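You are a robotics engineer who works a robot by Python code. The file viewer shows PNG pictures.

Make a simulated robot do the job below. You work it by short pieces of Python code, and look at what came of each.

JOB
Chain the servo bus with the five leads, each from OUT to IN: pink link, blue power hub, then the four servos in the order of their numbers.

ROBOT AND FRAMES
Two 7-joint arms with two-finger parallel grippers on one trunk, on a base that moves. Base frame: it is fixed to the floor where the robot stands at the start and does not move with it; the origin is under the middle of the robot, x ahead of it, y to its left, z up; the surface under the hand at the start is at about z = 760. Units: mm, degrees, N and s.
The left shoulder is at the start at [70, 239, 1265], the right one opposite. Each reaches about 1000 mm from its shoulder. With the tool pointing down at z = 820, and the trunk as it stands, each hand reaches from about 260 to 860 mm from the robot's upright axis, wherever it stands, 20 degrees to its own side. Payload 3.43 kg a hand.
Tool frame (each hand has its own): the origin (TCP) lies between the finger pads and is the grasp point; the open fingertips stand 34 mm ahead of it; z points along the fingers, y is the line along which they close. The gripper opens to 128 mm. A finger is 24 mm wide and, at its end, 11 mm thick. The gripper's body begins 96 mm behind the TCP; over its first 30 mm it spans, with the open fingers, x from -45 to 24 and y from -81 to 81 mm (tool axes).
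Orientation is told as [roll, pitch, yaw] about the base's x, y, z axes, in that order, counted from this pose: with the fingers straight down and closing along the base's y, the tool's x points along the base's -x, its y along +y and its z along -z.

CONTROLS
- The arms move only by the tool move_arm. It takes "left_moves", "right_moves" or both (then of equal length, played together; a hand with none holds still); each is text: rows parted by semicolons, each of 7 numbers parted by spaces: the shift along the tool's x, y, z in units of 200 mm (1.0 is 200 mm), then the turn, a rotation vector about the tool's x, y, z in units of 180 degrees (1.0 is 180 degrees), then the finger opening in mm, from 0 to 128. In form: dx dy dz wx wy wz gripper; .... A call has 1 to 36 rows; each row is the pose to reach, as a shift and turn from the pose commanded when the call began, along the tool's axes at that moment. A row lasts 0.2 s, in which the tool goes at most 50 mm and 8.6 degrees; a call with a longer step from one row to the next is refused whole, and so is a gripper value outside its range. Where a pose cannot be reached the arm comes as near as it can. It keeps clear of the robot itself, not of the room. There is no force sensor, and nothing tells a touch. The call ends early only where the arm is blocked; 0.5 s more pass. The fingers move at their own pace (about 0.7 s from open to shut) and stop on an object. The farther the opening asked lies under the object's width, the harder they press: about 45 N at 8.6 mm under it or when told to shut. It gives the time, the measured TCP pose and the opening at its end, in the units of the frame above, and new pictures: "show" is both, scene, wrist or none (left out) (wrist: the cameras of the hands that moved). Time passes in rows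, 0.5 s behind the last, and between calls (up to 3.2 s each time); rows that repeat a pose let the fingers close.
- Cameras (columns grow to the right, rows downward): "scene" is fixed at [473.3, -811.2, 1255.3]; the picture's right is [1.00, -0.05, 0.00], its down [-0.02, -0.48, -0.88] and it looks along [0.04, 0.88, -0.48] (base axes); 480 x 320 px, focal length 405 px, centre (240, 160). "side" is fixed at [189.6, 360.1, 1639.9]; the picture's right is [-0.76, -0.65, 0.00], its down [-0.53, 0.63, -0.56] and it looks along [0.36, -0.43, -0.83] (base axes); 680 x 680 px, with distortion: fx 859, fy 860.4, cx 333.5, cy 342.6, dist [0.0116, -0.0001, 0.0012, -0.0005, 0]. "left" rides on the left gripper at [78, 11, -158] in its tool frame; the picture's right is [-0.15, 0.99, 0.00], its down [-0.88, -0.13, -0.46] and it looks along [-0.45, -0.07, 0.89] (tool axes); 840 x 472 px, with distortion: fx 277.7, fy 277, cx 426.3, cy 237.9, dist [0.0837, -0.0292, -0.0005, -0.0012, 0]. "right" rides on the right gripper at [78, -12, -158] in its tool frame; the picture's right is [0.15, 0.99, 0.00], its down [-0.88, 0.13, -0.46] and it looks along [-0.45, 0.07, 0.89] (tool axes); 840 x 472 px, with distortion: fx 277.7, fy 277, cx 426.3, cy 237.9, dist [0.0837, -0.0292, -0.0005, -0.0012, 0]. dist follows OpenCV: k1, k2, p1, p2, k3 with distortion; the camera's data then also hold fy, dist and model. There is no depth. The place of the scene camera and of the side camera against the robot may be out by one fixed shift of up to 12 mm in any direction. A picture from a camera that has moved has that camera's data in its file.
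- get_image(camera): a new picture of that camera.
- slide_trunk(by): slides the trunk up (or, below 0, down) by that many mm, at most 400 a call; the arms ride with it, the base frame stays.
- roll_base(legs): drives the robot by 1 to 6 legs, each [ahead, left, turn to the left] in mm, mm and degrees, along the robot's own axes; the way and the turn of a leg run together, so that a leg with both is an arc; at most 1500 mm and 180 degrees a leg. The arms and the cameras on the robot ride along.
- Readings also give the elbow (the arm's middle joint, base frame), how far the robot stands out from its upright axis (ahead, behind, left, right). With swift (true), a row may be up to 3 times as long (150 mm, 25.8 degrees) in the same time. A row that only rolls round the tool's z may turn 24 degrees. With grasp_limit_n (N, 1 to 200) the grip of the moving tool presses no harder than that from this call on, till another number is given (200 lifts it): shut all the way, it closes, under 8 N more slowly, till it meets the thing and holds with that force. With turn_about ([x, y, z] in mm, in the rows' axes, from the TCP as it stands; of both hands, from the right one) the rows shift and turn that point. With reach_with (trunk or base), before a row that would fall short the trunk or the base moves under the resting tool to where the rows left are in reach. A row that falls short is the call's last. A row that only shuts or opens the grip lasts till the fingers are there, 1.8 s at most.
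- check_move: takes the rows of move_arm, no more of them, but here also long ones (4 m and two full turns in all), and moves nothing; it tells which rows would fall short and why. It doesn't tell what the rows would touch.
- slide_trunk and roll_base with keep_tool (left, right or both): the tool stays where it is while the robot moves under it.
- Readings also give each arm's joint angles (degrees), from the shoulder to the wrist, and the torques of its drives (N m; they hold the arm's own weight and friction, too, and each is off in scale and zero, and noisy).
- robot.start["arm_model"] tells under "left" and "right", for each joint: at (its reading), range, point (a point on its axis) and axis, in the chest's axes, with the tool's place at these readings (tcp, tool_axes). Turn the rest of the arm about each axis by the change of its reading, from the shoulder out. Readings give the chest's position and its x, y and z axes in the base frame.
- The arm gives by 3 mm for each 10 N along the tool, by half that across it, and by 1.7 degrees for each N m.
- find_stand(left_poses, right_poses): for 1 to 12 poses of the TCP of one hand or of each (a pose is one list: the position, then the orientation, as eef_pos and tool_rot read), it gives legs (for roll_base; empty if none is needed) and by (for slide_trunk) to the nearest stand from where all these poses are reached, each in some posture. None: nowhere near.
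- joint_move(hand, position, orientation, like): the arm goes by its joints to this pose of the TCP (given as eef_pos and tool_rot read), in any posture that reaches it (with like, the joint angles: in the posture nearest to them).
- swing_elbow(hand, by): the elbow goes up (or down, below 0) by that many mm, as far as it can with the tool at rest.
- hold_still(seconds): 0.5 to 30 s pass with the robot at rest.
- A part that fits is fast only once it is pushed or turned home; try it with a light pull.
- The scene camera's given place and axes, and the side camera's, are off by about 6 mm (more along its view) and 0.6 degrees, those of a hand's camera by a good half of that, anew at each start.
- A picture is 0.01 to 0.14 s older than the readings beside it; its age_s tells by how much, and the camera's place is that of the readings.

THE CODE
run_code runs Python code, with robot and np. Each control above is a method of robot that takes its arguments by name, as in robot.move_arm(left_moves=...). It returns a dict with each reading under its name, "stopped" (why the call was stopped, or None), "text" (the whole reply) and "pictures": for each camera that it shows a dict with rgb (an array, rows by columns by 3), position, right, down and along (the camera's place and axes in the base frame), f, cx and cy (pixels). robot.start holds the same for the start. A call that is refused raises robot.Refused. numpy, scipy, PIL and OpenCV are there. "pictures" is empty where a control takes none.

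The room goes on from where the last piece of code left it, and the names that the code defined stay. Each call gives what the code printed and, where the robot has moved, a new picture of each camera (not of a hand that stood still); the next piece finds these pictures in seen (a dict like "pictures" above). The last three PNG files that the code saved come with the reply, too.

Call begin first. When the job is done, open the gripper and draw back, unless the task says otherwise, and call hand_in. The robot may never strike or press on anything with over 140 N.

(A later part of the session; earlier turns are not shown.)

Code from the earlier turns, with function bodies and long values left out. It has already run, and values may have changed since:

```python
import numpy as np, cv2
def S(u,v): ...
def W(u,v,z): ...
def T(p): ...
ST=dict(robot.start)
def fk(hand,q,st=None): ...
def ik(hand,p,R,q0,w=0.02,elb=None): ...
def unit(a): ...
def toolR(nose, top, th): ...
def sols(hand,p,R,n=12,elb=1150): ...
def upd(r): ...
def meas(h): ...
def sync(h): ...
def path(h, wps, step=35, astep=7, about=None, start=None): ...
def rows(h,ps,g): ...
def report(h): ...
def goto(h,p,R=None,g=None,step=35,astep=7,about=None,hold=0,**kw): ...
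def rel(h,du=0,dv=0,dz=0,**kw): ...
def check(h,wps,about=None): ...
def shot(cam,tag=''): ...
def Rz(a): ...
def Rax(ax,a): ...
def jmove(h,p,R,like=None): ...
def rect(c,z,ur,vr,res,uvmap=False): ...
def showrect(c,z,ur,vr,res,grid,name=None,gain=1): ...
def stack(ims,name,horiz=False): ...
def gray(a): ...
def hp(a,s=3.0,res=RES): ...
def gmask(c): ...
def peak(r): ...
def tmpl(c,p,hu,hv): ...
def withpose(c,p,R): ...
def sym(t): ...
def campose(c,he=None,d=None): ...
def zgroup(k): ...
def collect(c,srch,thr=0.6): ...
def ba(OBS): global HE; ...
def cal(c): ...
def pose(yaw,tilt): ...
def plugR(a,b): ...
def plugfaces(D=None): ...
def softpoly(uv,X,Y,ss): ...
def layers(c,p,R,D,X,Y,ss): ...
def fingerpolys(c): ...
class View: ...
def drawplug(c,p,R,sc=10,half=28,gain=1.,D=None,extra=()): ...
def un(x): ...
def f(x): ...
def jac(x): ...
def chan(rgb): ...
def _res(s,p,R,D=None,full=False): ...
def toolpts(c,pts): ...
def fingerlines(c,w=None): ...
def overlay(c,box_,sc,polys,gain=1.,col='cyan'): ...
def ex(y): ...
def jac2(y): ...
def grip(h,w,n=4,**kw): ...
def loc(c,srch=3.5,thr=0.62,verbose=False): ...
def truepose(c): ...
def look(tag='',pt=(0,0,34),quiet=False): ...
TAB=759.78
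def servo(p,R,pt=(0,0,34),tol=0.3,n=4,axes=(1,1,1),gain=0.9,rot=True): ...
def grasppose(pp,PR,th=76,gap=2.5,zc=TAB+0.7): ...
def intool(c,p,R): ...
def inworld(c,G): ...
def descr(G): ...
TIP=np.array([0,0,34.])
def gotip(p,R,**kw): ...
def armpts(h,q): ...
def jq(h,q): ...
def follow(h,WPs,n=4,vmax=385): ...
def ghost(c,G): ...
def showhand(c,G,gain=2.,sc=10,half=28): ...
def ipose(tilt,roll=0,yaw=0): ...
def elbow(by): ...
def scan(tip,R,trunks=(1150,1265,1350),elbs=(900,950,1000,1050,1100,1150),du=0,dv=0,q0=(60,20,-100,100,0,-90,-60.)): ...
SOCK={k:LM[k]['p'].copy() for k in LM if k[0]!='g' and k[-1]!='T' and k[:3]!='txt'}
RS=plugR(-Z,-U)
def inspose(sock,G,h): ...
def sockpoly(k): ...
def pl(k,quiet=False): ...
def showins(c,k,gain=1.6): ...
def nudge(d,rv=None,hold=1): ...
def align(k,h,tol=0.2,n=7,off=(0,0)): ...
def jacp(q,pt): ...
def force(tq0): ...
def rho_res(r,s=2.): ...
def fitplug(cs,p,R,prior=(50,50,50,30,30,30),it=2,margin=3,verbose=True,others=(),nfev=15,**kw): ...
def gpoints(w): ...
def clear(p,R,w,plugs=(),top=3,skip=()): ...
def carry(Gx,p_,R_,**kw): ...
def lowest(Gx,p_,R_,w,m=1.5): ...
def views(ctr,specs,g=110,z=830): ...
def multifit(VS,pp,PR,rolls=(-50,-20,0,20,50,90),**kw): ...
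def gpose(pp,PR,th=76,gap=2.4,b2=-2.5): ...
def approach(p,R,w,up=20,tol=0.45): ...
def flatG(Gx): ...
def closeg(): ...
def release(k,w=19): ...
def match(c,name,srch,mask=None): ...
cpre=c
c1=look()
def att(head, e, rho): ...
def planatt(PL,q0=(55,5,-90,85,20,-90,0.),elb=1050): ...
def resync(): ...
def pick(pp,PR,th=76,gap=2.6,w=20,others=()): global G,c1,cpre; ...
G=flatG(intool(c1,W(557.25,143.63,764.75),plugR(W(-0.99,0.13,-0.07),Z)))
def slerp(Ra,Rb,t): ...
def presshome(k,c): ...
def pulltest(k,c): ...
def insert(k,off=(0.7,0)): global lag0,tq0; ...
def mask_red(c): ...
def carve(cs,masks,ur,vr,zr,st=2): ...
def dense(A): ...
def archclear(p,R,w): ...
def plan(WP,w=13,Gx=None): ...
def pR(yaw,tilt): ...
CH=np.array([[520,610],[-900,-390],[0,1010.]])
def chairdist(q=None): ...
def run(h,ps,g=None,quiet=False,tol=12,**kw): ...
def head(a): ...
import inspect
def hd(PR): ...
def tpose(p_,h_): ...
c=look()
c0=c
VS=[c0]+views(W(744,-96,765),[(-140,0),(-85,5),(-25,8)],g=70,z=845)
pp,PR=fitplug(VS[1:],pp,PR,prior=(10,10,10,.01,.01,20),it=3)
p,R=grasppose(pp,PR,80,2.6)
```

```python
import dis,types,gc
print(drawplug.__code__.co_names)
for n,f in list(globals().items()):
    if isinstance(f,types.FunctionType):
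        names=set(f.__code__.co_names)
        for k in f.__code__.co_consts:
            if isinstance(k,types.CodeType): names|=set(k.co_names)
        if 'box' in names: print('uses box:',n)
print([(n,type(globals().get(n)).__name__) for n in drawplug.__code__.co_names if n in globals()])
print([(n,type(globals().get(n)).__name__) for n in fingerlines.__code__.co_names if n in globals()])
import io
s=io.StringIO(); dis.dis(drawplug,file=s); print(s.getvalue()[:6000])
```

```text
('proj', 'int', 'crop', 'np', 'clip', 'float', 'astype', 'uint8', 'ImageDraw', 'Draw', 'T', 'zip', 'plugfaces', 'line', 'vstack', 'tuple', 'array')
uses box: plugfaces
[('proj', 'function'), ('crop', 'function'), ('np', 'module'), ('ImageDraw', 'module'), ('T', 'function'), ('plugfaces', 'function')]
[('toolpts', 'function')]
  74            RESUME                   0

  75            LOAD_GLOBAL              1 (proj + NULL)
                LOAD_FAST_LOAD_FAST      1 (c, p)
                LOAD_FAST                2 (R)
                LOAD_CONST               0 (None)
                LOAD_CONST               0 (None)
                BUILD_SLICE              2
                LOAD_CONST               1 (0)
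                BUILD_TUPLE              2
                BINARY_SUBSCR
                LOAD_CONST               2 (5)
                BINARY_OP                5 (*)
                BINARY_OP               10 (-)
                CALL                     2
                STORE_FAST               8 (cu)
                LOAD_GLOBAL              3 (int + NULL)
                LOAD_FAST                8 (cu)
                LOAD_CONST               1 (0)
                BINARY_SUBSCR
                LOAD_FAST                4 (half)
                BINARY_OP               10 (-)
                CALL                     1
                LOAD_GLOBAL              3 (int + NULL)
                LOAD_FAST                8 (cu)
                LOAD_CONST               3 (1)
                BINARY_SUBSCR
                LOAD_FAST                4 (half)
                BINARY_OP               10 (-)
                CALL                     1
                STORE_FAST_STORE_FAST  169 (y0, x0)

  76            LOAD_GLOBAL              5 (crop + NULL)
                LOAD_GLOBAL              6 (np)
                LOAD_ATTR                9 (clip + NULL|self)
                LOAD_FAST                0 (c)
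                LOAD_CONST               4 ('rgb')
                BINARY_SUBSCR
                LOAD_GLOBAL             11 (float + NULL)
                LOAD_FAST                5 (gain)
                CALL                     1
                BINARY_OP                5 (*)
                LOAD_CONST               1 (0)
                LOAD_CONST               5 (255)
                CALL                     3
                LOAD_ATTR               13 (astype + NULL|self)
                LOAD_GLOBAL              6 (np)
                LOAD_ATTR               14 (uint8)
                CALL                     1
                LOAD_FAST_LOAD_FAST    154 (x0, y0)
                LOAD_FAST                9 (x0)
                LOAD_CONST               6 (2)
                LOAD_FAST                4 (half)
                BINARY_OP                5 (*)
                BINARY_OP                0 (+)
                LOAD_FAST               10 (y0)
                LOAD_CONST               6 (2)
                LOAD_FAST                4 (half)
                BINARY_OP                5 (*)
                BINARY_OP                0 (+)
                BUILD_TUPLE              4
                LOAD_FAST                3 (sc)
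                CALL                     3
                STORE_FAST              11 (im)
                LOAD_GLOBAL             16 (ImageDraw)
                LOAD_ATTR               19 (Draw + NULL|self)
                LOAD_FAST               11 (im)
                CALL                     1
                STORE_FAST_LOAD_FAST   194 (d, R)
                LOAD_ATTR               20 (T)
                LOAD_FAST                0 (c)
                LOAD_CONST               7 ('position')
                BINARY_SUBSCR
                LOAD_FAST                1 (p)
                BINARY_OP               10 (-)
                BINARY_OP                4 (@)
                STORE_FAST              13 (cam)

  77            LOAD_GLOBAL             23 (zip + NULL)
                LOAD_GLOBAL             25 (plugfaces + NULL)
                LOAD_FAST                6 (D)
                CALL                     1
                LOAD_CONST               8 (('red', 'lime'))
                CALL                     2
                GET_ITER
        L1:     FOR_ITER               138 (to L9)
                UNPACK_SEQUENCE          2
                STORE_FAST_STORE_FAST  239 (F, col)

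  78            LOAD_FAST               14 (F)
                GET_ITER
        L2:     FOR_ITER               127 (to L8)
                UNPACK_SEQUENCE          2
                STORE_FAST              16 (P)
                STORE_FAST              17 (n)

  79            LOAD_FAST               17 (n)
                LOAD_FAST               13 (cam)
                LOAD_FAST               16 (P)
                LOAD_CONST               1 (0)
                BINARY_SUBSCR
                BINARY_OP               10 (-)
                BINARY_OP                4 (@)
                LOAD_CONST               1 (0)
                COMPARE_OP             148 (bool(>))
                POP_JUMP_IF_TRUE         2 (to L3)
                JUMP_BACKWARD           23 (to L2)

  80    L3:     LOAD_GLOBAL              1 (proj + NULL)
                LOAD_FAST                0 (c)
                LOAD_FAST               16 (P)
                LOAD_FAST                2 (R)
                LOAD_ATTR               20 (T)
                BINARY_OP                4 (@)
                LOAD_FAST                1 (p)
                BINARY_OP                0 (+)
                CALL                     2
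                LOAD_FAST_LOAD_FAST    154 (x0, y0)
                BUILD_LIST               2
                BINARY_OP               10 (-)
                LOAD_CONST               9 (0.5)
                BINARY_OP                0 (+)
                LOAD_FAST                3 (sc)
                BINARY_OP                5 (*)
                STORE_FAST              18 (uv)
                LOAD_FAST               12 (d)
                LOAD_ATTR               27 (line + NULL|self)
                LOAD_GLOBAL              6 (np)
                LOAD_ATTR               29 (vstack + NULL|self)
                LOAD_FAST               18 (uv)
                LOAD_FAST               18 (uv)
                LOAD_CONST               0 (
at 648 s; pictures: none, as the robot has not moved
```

```python
def brief(f):
    out=[]
    for i in dis.get_instructions(f):
        if i.opname in('RESUME','CACHE','PUSH_NULL'): continue
        out.append(i.opname.replace('LOAD_','').replace('BINARY_','')[:9]+':'+str(i.argrepr if i.argrepr else (i.arg if i.arg is not None else '')))
    return ' '.join(out)
print(brief(plugfaces)); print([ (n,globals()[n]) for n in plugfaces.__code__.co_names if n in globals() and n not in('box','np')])
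for m in ('__init__','res'):
    print(m,brief(getattr(View,m)))
print([k for k in vars(View)])
print([ (o.__name__,o.__code__.co_filename) for o in gc.get_objects() if isinstance(o,types.FunctionType) and o.__name__=='box'])
```

```text
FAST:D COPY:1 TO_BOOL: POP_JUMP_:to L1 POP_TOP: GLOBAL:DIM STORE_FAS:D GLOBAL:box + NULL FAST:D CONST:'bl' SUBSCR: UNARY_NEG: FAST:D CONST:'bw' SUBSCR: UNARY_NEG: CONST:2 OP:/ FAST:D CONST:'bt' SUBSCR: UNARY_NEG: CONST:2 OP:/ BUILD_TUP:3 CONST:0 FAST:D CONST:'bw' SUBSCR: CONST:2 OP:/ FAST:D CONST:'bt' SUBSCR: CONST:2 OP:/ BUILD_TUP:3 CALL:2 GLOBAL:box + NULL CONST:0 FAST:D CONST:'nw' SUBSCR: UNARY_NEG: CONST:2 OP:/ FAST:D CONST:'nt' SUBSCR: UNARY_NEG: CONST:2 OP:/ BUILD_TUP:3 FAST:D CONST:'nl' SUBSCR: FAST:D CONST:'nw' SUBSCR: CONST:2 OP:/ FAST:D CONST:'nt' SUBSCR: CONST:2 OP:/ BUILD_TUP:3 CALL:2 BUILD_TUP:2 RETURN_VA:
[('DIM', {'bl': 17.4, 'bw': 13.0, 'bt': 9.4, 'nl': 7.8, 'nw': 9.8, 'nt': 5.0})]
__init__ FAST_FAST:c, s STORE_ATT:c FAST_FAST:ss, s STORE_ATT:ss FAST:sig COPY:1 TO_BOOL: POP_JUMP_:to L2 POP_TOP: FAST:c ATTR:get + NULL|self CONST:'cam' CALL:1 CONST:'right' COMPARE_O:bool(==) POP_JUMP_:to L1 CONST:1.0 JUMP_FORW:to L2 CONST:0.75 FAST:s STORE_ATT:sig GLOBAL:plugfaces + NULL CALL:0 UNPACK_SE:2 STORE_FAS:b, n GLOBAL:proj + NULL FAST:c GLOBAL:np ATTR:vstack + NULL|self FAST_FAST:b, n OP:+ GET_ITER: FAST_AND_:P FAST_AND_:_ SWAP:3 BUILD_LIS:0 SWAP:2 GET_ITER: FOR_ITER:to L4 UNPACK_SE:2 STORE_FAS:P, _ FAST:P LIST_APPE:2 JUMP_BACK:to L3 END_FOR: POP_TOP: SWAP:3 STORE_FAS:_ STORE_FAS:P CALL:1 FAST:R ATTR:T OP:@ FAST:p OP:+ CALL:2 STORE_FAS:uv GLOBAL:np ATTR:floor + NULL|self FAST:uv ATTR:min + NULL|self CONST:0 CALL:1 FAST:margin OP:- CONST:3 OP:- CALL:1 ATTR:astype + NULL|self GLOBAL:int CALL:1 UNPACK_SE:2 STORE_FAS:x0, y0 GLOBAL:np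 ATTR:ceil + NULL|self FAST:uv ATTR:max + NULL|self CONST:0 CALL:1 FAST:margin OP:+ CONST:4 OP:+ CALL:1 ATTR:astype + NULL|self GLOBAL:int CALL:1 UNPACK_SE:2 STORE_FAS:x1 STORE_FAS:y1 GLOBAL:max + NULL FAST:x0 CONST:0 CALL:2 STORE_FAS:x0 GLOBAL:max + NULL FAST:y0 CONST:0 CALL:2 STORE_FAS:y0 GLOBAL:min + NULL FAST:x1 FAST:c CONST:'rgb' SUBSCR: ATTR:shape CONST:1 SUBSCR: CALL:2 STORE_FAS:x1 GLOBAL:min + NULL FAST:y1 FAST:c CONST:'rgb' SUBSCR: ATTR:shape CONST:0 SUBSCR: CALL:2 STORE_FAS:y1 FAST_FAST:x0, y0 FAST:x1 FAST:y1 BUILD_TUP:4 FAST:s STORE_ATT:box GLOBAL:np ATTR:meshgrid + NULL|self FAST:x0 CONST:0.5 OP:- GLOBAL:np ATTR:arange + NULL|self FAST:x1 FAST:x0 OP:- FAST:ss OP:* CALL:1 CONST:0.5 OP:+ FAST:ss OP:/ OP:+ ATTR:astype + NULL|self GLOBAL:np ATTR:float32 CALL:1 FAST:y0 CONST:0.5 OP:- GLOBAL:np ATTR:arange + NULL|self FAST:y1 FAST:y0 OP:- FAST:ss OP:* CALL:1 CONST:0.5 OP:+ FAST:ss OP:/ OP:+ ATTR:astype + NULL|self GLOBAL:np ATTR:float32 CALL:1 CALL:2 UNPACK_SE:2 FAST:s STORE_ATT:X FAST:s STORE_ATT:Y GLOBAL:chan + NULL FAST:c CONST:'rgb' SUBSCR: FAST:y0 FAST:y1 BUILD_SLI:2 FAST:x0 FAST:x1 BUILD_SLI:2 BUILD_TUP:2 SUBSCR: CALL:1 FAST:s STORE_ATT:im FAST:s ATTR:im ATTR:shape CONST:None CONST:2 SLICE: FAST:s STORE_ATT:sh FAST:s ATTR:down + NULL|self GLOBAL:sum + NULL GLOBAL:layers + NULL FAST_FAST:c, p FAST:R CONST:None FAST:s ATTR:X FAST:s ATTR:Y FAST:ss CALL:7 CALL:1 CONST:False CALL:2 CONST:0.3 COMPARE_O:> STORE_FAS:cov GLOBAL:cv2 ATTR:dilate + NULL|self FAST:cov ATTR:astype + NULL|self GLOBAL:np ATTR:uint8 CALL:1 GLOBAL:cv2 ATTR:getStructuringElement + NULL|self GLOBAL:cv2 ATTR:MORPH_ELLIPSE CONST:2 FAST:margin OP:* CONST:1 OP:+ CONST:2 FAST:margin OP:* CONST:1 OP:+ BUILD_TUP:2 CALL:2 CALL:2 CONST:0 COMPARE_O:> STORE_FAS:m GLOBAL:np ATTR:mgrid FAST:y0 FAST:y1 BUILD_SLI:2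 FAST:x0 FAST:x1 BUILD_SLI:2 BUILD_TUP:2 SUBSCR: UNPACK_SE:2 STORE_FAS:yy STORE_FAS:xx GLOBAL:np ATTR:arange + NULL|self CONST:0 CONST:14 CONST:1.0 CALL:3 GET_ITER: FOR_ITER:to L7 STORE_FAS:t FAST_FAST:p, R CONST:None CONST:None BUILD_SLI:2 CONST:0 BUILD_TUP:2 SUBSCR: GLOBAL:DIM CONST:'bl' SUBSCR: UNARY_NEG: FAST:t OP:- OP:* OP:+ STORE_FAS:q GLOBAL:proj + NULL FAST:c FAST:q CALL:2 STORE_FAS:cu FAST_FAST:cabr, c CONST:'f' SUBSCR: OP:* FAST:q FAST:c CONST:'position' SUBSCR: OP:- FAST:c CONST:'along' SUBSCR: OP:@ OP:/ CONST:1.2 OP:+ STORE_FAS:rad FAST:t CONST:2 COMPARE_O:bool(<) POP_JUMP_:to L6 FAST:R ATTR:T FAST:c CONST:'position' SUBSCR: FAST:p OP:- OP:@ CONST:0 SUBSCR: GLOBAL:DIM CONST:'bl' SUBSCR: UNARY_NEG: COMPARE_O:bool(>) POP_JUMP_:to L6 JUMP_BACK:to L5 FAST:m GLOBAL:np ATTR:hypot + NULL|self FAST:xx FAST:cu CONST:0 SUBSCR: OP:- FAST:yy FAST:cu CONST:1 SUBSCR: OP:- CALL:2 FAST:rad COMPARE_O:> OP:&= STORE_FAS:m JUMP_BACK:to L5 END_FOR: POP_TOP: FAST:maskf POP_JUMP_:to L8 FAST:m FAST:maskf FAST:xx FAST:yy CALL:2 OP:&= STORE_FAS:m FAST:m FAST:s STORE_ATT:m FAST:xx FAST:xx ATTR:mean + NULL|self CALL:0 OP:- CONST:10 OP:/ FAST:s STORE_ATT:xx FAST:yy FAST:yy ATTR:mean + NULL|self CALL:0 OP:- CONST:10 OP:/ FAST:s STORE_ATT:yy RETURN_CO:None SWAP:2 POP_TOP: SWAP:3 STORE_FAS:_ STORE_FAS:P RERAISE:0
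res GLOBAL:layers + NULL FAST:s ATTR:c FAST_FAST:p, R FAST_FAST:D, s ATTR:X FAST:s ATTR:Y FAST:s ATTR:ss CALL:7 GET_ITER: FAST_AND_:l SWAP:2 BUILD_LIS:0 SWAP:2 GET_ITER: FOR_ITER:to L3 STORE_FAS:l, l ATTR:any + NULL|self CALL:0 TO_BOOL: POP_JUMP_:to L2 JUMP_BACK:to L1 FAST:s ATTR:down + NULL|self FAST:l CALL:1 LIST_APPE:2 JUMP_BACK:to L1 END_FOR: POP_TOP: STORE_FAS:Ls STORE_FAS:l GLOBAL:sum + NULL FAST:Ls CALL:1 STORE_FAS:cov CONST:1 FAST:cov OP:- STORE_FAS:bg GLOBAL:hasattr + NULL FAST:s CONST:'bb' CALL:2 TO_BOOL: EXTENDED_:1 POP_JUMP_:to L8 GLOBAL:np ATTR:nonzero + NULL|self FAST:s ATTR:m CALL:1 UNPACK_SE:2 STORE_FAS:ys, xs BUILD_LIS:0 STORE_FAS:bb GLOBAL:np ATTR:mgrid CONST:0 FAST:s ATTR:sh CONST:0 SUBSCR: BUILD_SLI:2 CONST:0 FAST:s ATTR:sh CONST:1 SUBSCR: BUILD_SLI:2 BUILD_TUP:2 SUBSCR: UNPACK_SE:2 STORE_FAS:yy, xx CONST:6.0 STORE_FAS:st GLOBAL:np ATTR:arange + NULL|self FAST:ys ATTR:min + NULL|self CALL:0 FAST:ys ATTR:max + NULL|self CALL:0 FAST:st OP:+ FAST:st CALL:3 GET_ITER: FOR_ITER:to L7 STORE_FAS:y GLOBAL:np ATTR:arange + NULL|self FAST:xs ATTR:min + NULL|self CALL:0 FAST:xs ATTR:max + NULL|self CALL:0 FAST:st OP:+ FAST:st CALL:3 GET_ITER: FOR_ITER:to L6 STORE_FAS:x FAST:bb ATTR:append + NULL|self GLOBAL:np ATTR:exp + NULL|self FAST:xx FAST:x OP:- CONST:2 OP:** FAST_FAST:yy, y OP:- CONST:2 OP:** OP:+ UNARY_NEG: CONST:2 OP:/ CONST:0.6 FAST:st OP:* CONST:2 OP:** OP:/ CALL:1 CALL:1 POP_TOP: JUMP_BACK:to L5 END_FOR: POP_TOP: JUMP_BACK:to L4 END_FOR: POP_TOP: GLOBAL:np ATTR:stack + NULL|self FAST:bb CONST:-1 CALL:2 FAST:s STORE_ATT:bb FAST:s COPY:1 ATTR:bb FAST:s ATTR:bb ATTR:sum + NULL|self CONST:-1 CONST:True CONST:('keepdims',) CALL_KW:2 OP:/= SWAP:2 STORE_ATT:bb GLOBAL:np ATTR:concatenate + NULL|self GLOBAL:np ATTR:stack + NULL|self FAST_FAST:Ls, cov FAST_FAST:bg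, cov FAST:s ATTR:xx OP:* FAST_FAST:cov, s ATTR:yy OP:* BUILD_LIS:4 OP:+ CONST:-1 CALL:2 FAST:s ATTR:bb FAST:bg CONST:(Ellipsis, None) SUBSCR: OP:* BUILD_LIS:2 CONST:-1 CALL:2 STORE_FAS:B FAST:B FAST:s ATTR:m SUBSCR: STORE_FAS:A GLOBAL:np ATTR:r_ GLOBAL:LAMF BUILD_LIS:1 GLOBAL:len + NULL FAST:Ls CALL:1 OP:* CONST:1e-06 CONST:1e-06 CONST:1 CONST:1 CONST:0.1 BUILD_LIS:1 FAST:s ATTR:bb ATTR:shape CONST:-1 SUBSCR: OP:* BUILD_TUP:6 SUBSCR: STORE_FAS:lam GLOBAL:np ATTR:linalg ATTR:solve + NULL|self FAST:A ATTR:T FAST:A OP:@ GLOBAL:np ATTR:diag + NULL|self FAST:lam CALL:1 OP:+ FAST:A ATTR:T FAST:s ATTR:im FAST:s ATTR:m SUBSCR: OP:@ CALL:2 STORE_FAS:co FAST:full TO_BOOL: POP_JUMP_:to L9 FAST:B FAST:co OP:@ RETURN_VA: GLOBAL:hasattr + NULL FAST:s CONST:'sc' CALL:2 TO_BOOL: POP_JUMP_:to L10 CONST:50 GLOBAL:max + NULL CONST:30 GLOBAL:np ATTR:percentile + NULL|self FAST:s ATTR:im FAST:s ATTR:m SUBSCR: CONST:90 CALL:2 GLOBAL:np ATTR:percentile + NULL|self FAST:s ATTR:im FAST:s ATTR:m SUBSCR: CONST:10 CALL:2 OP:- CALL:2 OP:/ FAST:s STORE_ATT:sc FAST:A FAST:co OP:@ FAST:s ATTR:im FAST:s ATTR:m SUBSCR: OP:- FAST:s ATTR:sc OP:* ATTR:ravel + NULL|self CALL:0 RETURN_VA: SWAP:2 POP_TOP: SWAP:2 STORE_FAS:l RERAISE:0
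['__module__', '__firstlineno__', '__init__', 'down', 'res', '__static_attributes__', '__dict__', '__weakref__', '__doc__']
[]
at 648 s; pictures: none, as the robot has not moved
```

```python
print(brief(layers))
for n in layers.__code__.co_names:
    f=globals().get(n)
    if isinstance(f,types.FunctionType) and n not in('proj','plugfaces'): print(n,brief(f))
def box(lo,hi):
    lo=np.array(lo,float); hi=np.array(hi,float); F=[]
    for ax in range(3):
        i,j=(ax+1)%3,(ax+2)%3
        for s_,val in ((-1,lo[ax]),(1,hi[ax])):
            P=np.zeros((4,3)); P[:,ax]=val
            P[:,i]=[lo[i],hi[i],hi[i],lo[i]]; P[:,j]=[lo[j],lo[j],hi[j],hi[j]]
            n=np.zeros(3); n[ax]=s_; F.append((P,n))
    return F
fitplug(VS[1:],W(736,-96,TAB+4.95),head(-169),prior=(10,10,10,.01,.01,20),it=3)
stack([drawplug(cpre,pp,PR,10,28,1.5,extra=fingerlines(cpre)),showhand(c1,G,1.6)],'a.png',True)
SAFE={k:v for k,v in globals().items() if isinstance(v,(types.FunctionType,type))}
```

```text
GLOBAL:plugfaces + NULL FAST:D CALL:1 UNPACK_SE:2 STORE_FAS:body, nose FAST:R ATTR:T FAST:c CONST:'position' SUBSCR: FAST:p OP:- OP:@ STORE_FAS:cam FAST:cam CONST:0 SUBSCR: CONST:0 COMPARE_O:bool(<) POP_JUMP_:to L1 FAST_FAST:nose, body BUILD_LIS:2 JUMP_FORW:to L2 FAST_FAST:body, nose BUILD_LIS:2 STORE_FAS:order BUILD_LIS:0 STORE_FAS:out FAST:order GET_ITER: FOR_ITER:to L10 STORE_FAS:F FAST:F GET_ITER: FAST_AND_:P FAST_AND_:n SWAP:3 BUILD_LIS:0 SWAP:2 GET_ITER: FOR_ITER:to L7 UNPACK_SE:2 STORE_FAS:P, n FAST_FAST:n, cam FAST:P CONST:0 SUBSCR: OP:- OP:@ CONST:0 COMPARE_O:bool(>) POP_JUMP_:to L5 GLOBAL:softpoly + NULL GLOBAL:proj + NULL FAST_FAST:c, P FAST:R ATTR:T OP:@ FAST:p OP:+ CALL:2 FAST_FAST:X, Y FAST:ss CALL:4 JUMP_FORW:to L6 GLOBAL:np ATTR:zeros + NULL|self FAST:X ATTR:shape GLOBAL:np ATTR:float32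 CALL:2 LIST_APPE:2 JUMP_BACK:to L4 END_FOR: POP_TOP: STORE_FAS:ms STORE_FAS:P STORE_FAS:n GLOBAL:np ATTR:clip + NULL|self GLOBAL:sum + NULL FAST:ms CALL:1 CONST:0 CONST:1 CALL:3 STORE_FAS:cov FAST:out GET_ITER: FAST_AND_:m SWAP:2 BUILD_LIS:0 SWAP:2 GET_ITER: FOR_ITER:to L9 STORE_FAS:m FAST:m CONST:1 FAST:cov OP:- OP:* LIST_APPE:2 JUMP_BACK:to L8 END_FOR: POP_TOP: SWAP:2 STORE_FAS:m FAST:ms OP:+ STORE_FAS:out JUMP_BACK:to L3 END_FOR: POP_TOP: FAST:out RETURN_VA: SWAP:2 POP_TOP: SWAP:3 STORE_FAS:n STORE_FAS:P RERAISE:0 SWAP:2 POP_TOP: SWAP:2 STORE_FAS:m RERAISE:0
T GLOBAL:np ATTR:array + NULL|self FAST:p GLOBAL:float CALL:2 GLOBAL:TT OP:@ RETURN_VA:
softpoly GLOBAL:np ATTR:sum + NULL|self FAST:uv CONST:None CONST:None BUILD_SLI:2 CONST:0 BUILD_TUP:2 SUBSCR: GLOBAL:np ATTR:roll + NULL|self FAST:uv CONST:None CONST:None BUILD_SLI:2 CONST:1 BUILD_TUP:2 SUBSCR: CONST:-1 CALL:2 OP:* FAST:uv CONST:None CONST:None BUILD_SLI:2 CONST:1 BUILD_TUP:2 SUBSCR: GLOBAL:np ATTR:roll + NULL|self FAST:uv CONST:None CONST:None BUILD_SLI:2 CONST:0 BUILD_TUP:2 SUBSCR: CONST:-1 CALL:2 OP:* OP:- CALL:1 STORE_FAS:a GLOBAL:abs + NULL FAST:a CALL:1 CONST:1e-06 COMPARE_O:bool(<) POP_JUMP_:to L1 GLOBAL:np ATTR:zeros + NULL|self FAST:X ATTR:shape GLOBAL:np ATTR:float32 CALL:2 RETURN_VA: FAST:a CONST:0 COMPARE_O:bool(<) POP_JUMP_:to L2 FAST:uv CONST:None CONST:None CONST:-1 BUILD_SLI:3 SUBSCR: STORE_FAS:uv GLOBAL:np ATTR:ones + NULL|self FAST:X ATTR:shape GLOBAL:np ATTR:float32 CALL:2 STORE_FAS:m GLOBAL:range + NULL GLOBAL:len + NULL FAST:uv CALL:1 CALL:1 GET_ITER: FOR_ITER:to L5 STORE_FAS:i FAST_FAST:uv, i SUBSCR: STORE_FAS:p, uv FAST:i CONST:1 OP:+ GLOBAL:len + NULL FAST:uv CALL:1 OP:% SUBSCR: FAST:p OP:- STORE_FAS:e GLOBAL:np ATTR:hypot FAST:e CALL_FUNC:0 STORE_FAS:l FAST:l CONST:1e-06 COMPARE_O:bool(<)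 POP_JUMP_:to L4 JUMP_BACK:to L3 FAST:m GLOBAL:np ATTR:clip + NULL|self FAST_FAST:Y, p CONST:1 SUBSCR: OP:- FAST:e CONST:0 SUBSCR: OP:* FAST_FAST:X, p CONST:0 SUBSCR: OP:- FAST:e CONST:1 SUBSCR: OP:* OP:- FAST:l OP:/ FAST:ss OP:* CONST:0.5 OP:+ CONST:0 CONST:1 CALL:3 OP:*= STORE_FAS:m JUMP_BACK:to L3 END_FOR: POP_TOP: FAST:m RETURN_VA:
plug [737.47 -97.11 766.07] a [-0.98 -0.18  0.  ] b [0. 0. 1.] rms 1.25 sd [0.04 0.04 0.19 0.01 0.01 0.16]
at 648 s; pictures: a.png
```

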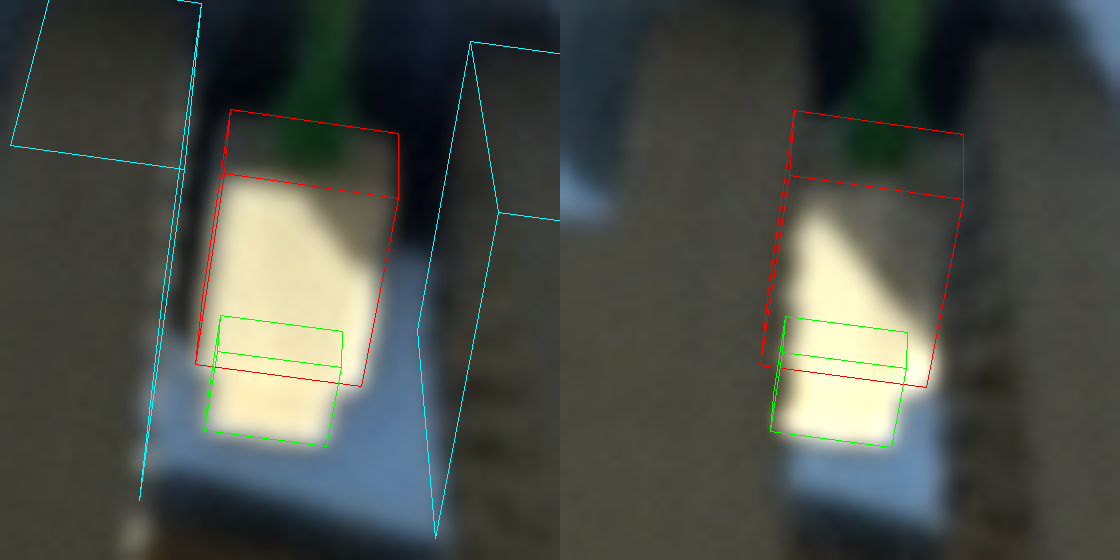

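```python
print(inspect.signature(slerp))
P0=head(-169.4)
WP=[((736,-97,790),P0),((728,-99,835),slerp(P0,RS,0.12)),((700,-103,852),slerp(P0,RS,0.45)),((670,-107,848),slerp(P0,RS,0.8)),((656.3,-108.7,833),RS)]
plan(WP)
for P_,R_ in WP[:3]:
    carry(G,W(*P_),R_,step=12,astep=4)
c=look(); showhand(c,G,1.6).save('a.png')
```

```text
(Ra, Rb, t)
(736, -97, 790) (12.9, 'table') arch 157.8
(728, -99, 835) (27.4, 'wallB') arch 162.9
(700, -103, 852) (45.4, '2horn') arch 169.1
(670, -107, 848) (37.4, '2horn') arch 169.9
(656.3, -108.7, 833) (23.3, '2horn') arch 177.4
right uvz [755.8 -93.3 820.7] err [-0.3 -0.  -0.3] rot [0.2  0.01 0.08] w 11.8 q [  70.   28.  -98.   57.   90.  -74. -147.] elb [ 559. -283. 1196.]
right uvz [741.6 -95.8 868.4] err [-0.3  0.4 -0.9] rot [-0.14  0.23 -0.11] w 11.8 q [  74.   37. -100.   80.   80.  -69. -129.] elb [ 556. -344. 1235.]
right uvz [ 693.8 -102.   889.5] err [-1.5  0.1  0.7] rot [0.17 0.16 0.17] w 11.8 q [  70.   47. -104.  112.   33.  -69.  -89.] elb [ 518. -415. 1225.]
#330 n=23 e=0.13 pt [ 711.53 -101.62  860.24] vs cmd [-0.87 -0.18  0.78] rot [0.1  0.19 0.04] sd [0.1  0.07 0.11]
at 653 s; pictures: scene, right, side, a.png
```

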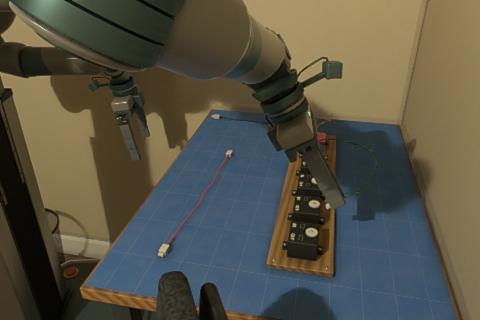

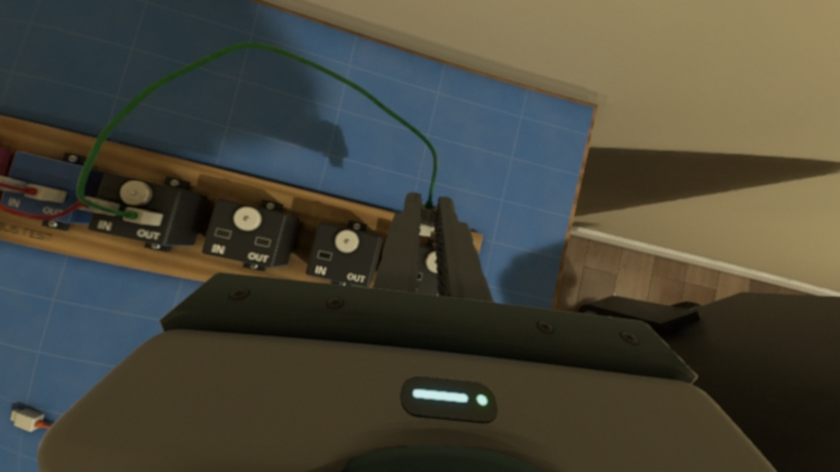

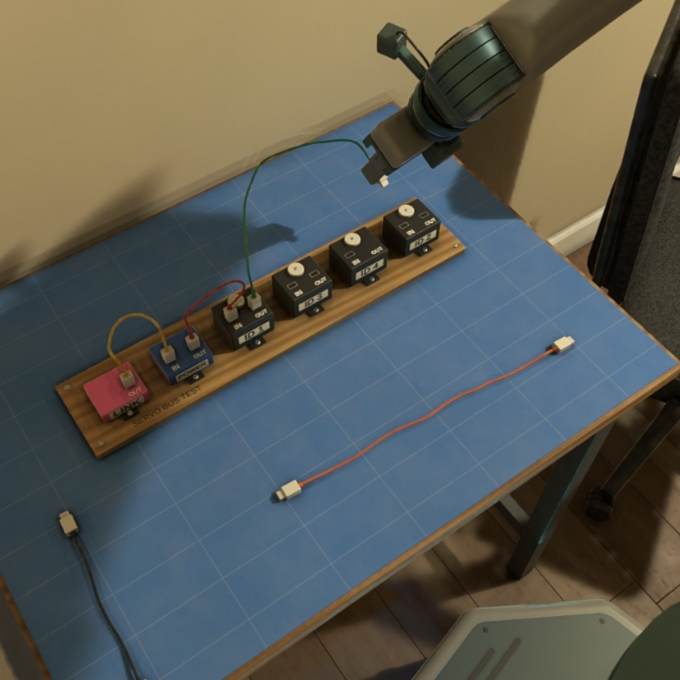

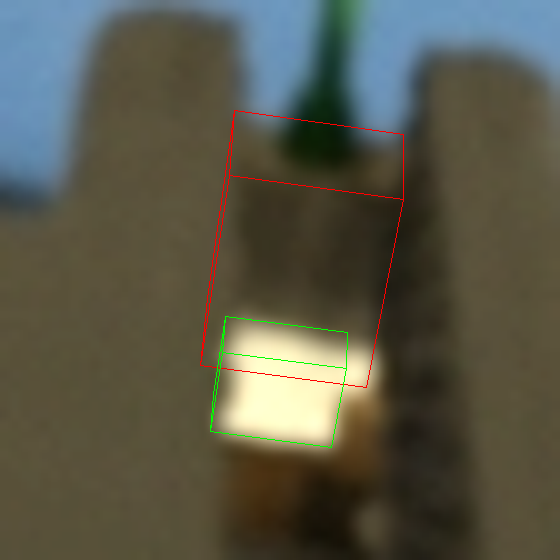

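```python
for P_,R_ in WP[3:]:
    carry(G,W(*P_),R_,step=12,astep=4,hold=1); print('chair',chairdist())
c=look(); showhand(c,G,1.6).save('a.png')
```

```text
right uvz [ 647.8 -106.8  876.2] err [ 1.   0.3 -0.8] rot [ 0.1   0.08 -0.16] w 11.8 q [  55.   44. -110.  118.  -16.  -89.  -66.] elb [ 484. -412. 1141.]
   chair gap 52
chair 52
right uvz [ 625.8 -109.   853.3] err [ 0.5 -0.3 -0.1] rot [-0.02  0.17 -0.18] w 11.8 q [  45.   39. -113.  108.  -39. -100.  -58.] elb [ 459. -383. 1083.]
   chair gap 14
Traceback (most recent call last):
  File "code96", line 3, in <module>
    carry(G,W(*P_),R_,step=12,astep=4,hold=1); print('chair',chairdist())
    ~~~~~^^^^^^^^^^^^^^^^^^^^^^^^^^^^^^^^^^^^
  File "code53", line 4, in carry
    R=R_@Gx[1].T; return goto('right',p_-R@Gx[0],R,about=Gx[0],**kw)
                         ~~~~^^^^^^^^^^^^^^^^^^^^^^^^^^^^^^^^^^^^^^^
  File "code80", line 13, in run
    if d<25 or ST['right_elbow'][2]<930: raise RuntimeError('elbow near chair or table: gap %d'%d)
                                         ^^^^^^^^^^^^^^^^^^^^^^^^^^^^^^^^^^^^^^^^^^^^^^^^^^^^^^^^^
RuntimeError: elbow near chair or table: gap 14
at 657 s; pictures: scene, right, side
```

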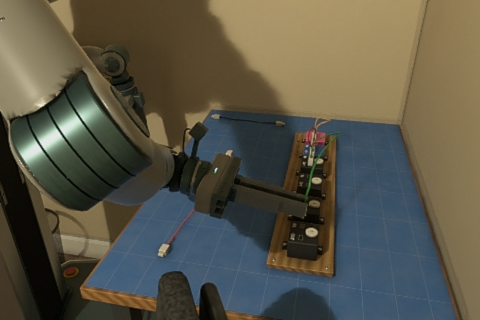

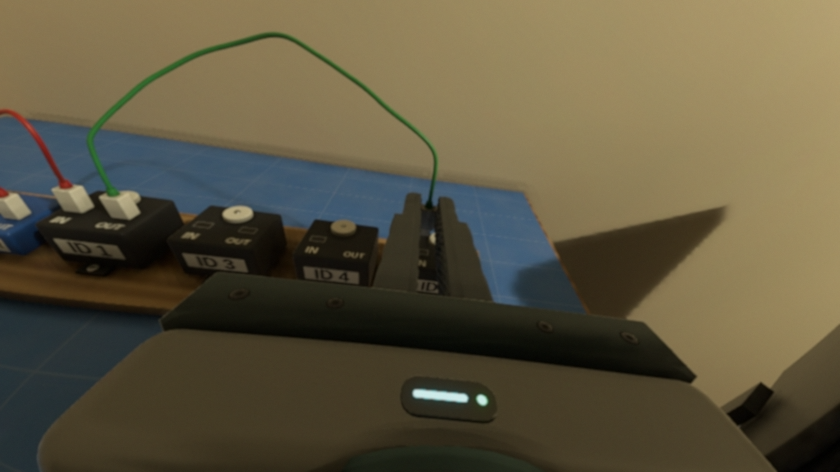

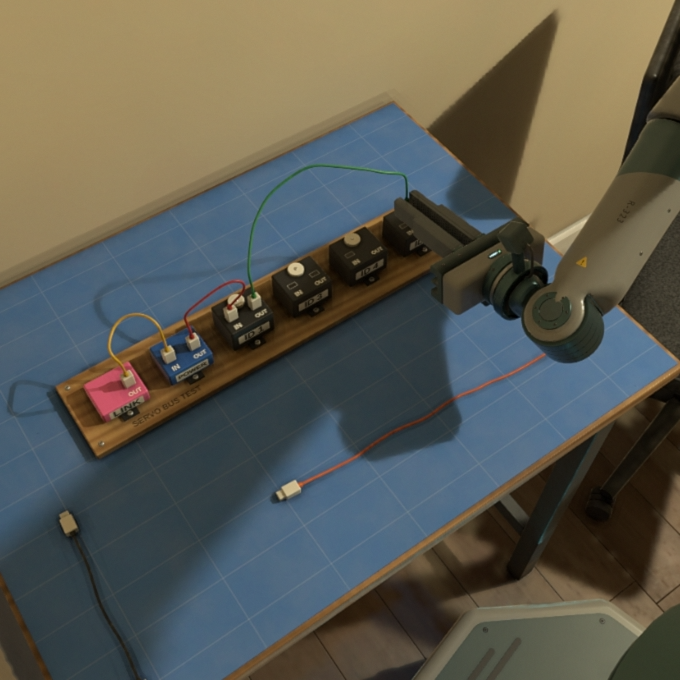

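```python
print(CH)
def scan2(p,R,trunks,elbs,du=0,dv=0):
    save=ST['chest position']
    for tz in trunks:
        ST['chest position']=list(np.array([save[0],save[1],tz])+W(du,dv,0)); out=[]
        for e in elbs:
            q,er=ik('right',p,R,np.array(ST['right_joint angles'],float),w=0.001,elb=e); el=T(fk('right',q)[2][3])
            if er<0.5 and abs(el[2]-e)<10: out.append('(%d %d %d) j3 %d j6 %d gap %d |'%(*el,q[2],q[5],chairdist(q)))
        print('  ',tz,' '.join(out))
    ST['chest position']=save
Ri=RS@G[1].T
for k in ('2in','2out'):
    print(k); scan2(W(*SOCK[k])-Ri@G[0],Ri,(1337,1370,1400,1430),(1080,1100,1120,1140,1160))
print(ST['chest position'])
```

```text
[[ 520.  610.]
 [-900. -390.]
 [   0. 1010.]]
2in
   1337 (464 -362 1079) j3 -118 j6 -100 gap 8 | (492 -334 1099) j3 -128 j6 -104 gap 24 | (516 -297 1119) j3 -139 j6 -108 gap 59 | (532 -263 1134) j3 -146 j6 -110 gap 93 |
   1370 (429 -369 1080) j3 -109 j6 -93 gap 31 | (461 -345 1099) j3 -120 j6 -99 gap 31 | (490 -312 1119) j3 -132 j6 -103 gap 53 | (514 -269 1139) j3 -143 j6 -107 gap 92 |
   1400 (391 -372 1080) j3 -98 j6 -87 gap 62 | (428 -352 1100) j3 -111 j6 -93 gap 49 | (461 -324 1119) j3 -124 j6 -98 gap 56 | (490 -285 1139) j3 -137 j6 -103 gap 85 | (507 -246 1155) j3 -146 j6 -105 gap 119 |
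   1430 (347 -368 1080) j3 -86 j6 -78 gap 102 | (389 -355 1100) j3 -100 j6 -86 gap 77 | (427 -332 1119) j3 -114 j6 -92 gap 70 | (460 -298 1139) j3 -128 j6 -97 gap 85 | (488 -251 1159) j3 -143 j6 -102 gap 122 |
2out
   1337 (443 -399 1080) j3 -113 j6 -96 gap 19 | (475 -372 1099) j3 -125 j6 -101 gap 17 | (504 -337 1119) j3 -136 j6 -106 gap 38 | (527 -296 1137) j3 -146 j6 -109 gap 73 |
   1370 (406 -404 1080) j3 -103 j6 -89 gap 49 | (442 -382 1099) j3 -116 j6 -95 gap 34 | (475 -350 1119) j3 -128 j6 -100 gap 40 | (506 -307 1139) j3 -141 j6 -105 gap 70 |
   1400 (367 -403 1080) j3 -91 j6 -82 gap 83 | (407 -386 1100) j3 -105 j6 -89 gap 59 | (444 -360 1119) j3 -119 j6 -95 gap 51 | (479 -322 1139) j3 -134 j6 -101 gap 67 | (505 -275 1157) j3 -146 j6 -105 gap 102 |
   1430 (321 -394 1080) j3 -78 j6 -74 gap 125 | (366 -385 1100) j3 -94 j6 -81 gap 93 | (408 -366 1120) j3 -109 j6 -89 gap 73 | (447 -334 1139) j3 -124 j6 -95 gap 74 | (481 -287 1159) j3 -140 j6 -101 gap 101 |
[35.8, -2.0, 1338.9]
at 657 s; pictures: none, as the robot has not moved
```

```python
elbow(40); print(chairdist())
r=upd(robot.slide_trunk(by=60,keep_tool='right')); print(r['stopped']); sync('left'); report('right'); print(chairdist(),ST['chest position'])
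if ST['right_elbow'][2]<1150: elbow(1160-ST['right_elbow'][2]); print(chairdist())
resync(); c=look(); showhand(c,G,2.5).save('a.png')
```

```text
chest axes: [[1.0, -0.0029, -0.0017], [0.0029, 1.0, 0.0002], [0.0017, -0.0002, 1.0]]
right uvz [ 626.  -109.1  853.3] err [ 0.8 -0.4 -0.1] rot [-0.02  0.07 -0.08] w 11.8 q [  58.   32. -133.  108.  -28. -108.  -45.] elb [ 510. -333. 1124.]
44
None
right uvz [ 627.4 -108.7  853.4] err [ 2.1 -0.   0. ] rot [-0.02  0.07 -0.28] w 11.8 q [  53.   29. -133.   96.  -28. -104.  -40.] elb [ 492. -309. 1147.]
77 [35.5, -1.6, 1399.5]
chest axes: [[1.0, -0.0028, -0.0018], [0.0028, 1.0, 0.0], [0.0018, 0.0, 1.0]]
right uvz [ 627.5 -108.3  853.6] err [2.2 0.4 0.2] rot [-0.    0.07  0.01] w 11.8 q [  56.   26. -139.   96.  -23. -106.  -35.] elb [ 510. -288. 1159.]
96
#332 n=10 e=0.13 pt [ 660.11 -107.64  847.05] vs cmd [-0.05 -0.    0.05] rot [-0.01 -0.02 -0.01] sd [0.23 0.09 0.22]
at 660 s; pictures: scene, left, side, a.png
```

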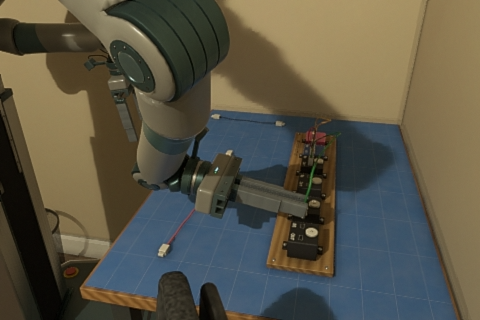

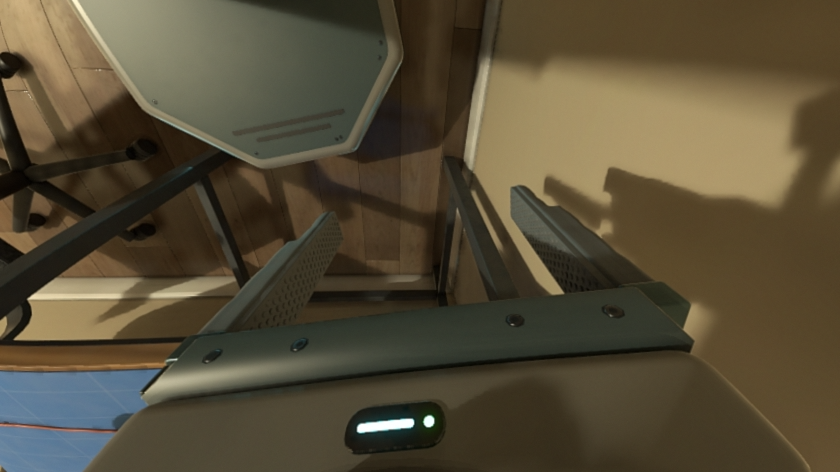

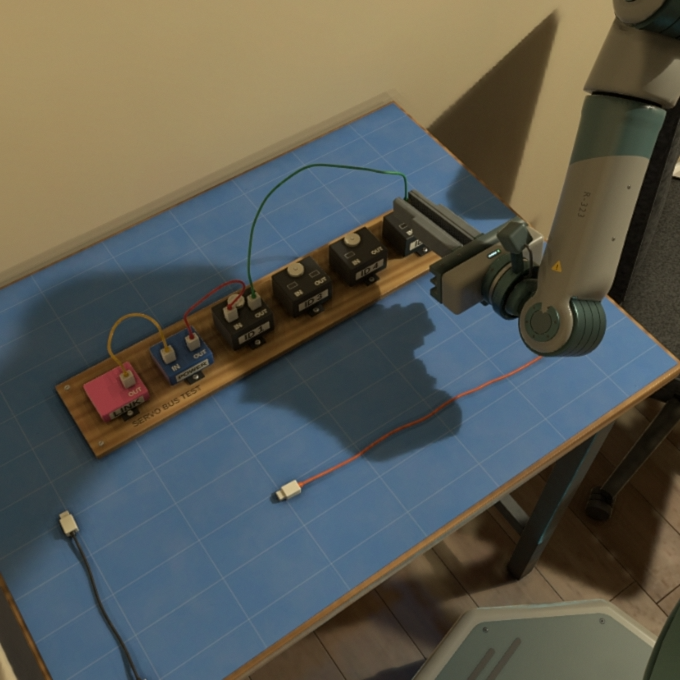

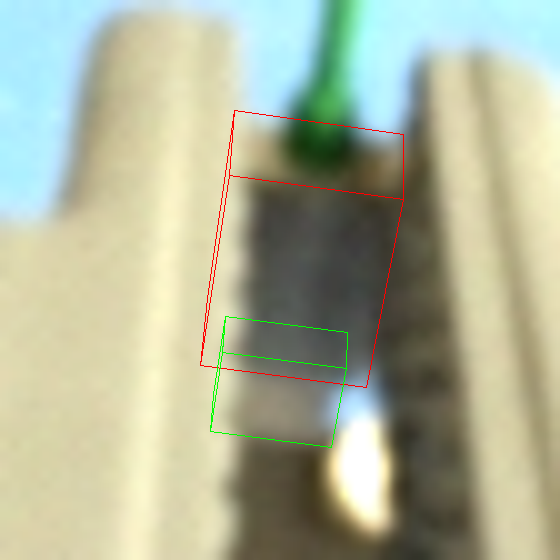

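```python
ok=insert('2in',(0.6,0)); print(ok, chairdist())
```

```text
right uvz [ 624.7 -108.6  840.9] err [-1.2  0.1  0.4] rot [ 0.14 -0.23  0.  ] w 11.8 q [  52.   27. -134.   94.  -27. -104.  -38.] elb [ 491. -301. 1141.]
 #333 n=10 nose du,dv -0.07 -0.14  shoulder h 14.89 rot [ 0.13 -0.16 -0.2 ] lag [-0.69 -0.15  0.89] tq [21.13, 5.05, 5.35, 3.89, -0.35, -0.42, 0.45] 11.8
 #334 n=10 nose du,dv -0.49 -0.43  shoulder h 10.72 rot [ 0.09 -0.22 -0.13] lag [-1.53 -0.53  0.39] tq [20.31, 3.71, 5.03, 3.68, -0.52, -0.23, 0.46] 11.8
 #335 n=10 nose du,dv -0.22  0.27  shoulder h 10.20 rot [ 0.19 -0.11 -0.24] lag [-1.89 -0.1   0.12] tq [20.3, 4.92, 6.28, 4.04, -0.55, -0.52, 0.33] 11.8
 #336 n=10 nose du,dv  0.85  0.13  shoulder h 10.06 rot [ 0.13 -0.24 -0.14] lag [-1.33 -0.06 -0.08] tq [20.55, 5.56, 5.15, 3.5, -0.72, -0.32, 0.35] 11.8
  #339 n=8 du  0.88 dv -0.72 h  7.35 lag  0.7 Fz   1.2 w 11.8
  #340 n=10 du  0.95 dv -0.80 h  6.37 lag  0.9 Fz   3.6 w 11.8
  #341 n=10 du  0.99 dv -0.67 h  5.93 lag  1.7 Fz   4.5 w 11.8
  #342 n=10 du  1.05 dv -0.63 h  5.78 lag  2.7 Fz   6.7 w 11.8
  #343 n=10 du  0.89 dv -0.39 h  4.82 lag  3.0 Fz   6.9 w 11.8
  #344 n=10 du  0.96 dv -0.30 h  3.91 lag  3.3 Fz   8.7 w 11.8
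  #345 n=9 du  0.94 dv -0.31 h  1.86 lag  2.4 Fz   7.7 w 11.8
  #346 n=10 du  0.81 dv -0.39 h  0.36 lag  2.1 Fz   8.0 w 11.8
  #347 n=9 du  1.28 dv -0.19 h -0.02 lag  2.9 Fz   8.1 w 11.8
  #348 n=10 du  0.81 dv -0.38 h  0.17 lag  4.3 Fz  10.6 w 11.8
  #349 n=10 du  0.88 dv -0.37 h  0.05 lag  5.4 Fz  13.9 w 11.8
  #350 n=10 du  0.96 dv -0.31 h -0.07 lag  6.5 Fz  17.3 w 11.8
  pull: h 0.16 (was -0.07) Fz -3.9
  press again: h 0.20 Fz 9.2
  rest: h 0.11 Fz 2.2
True 50
at 674 s; pictures: scene, right, side, a.png
```

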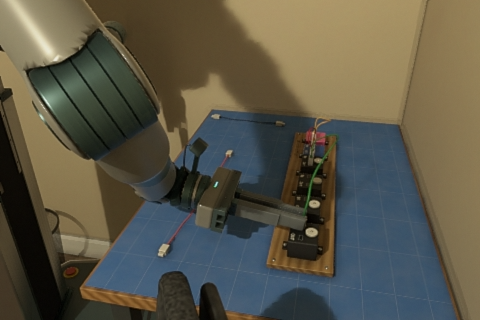

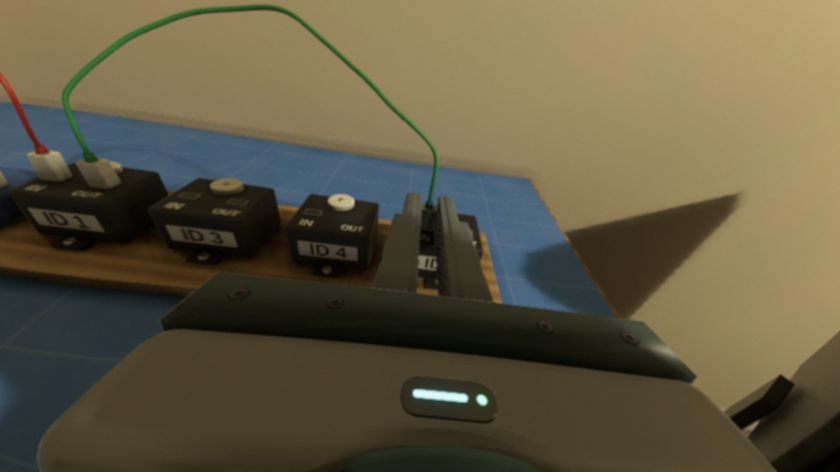

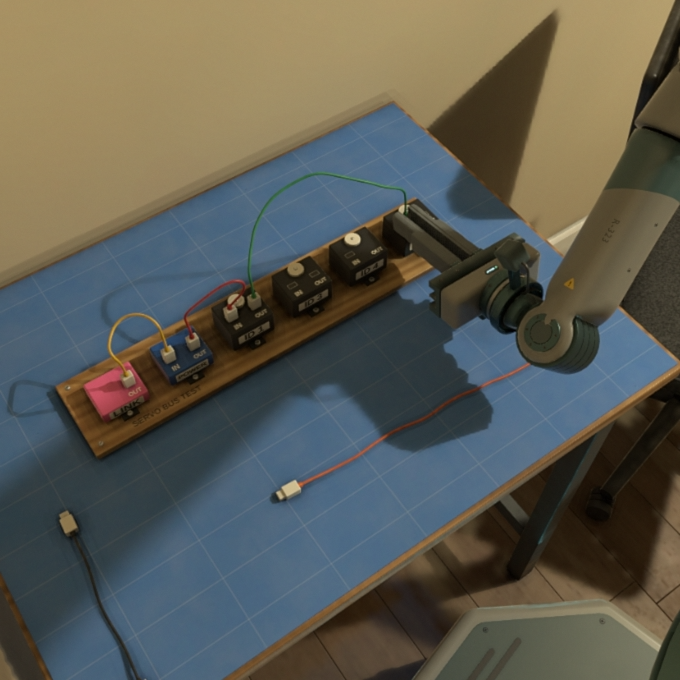

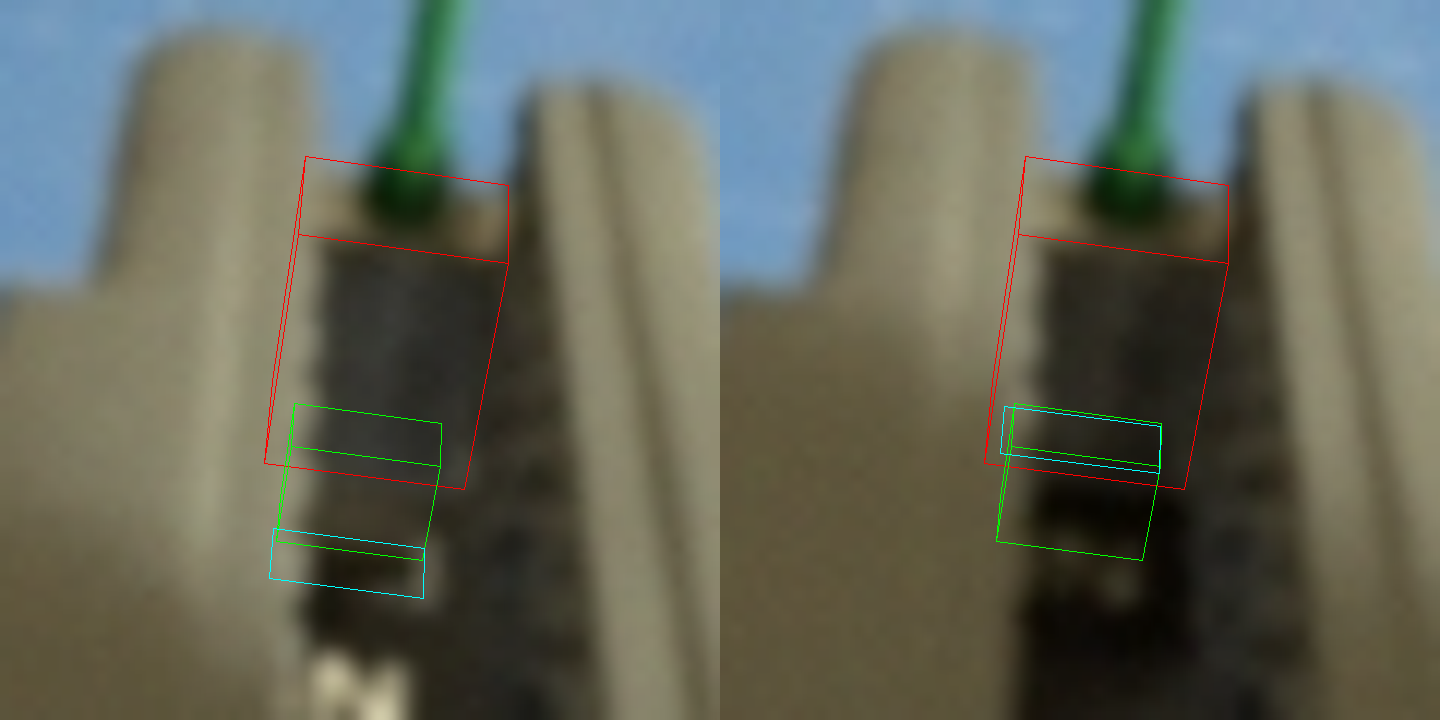

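```python
c=release('2in',19)
gotip(W(605,-112,860),pose(5,66),g=30,step=12,astep=4,hold=1); print(chairdist())
c=look(); drawplug(c,W(*SOCK['2in']),RS,10,40,1.3).save('a.png')
```

```text
right uvz [ 599.3 -110.5  830.8] err [-0.5 -2.  -2.6] rot [-0.03 -0.43  0.22] w 18.6 q [  40.   33. -117.   94.  -40.  -99.  -49.] elb [ 436. -349. 1102.]
   chair gap 47
#356 n=8 e=0.15 pt [ 633.94 -109.83  825.56] vs cmd [ 0.7  -1.31 -1.83] rot [ 0.03 -0.4   0.15] sd [0.4  0.11 0.28]
right uvz [ 573.6 -116.2  871.2] err [-0.4 -1.5 -2.6] rot [-0.05 -0.31 -0.07] w 29.5 q [  46.   41. -118.  114.  -32.  -94.  -57.] elb [ 452. -403. 1152.]
73
#357 n=18 e=0.18 pt [ 604.6  -113.37  858.1 ] vs cmd [-0.4  -1.37 -1.9 ] rot [-0.03 -0.29 -0.19] sd [0.16 0.09 0.2 ]
at 679 s; pictures: scene, right, side, b.png, a.png
```

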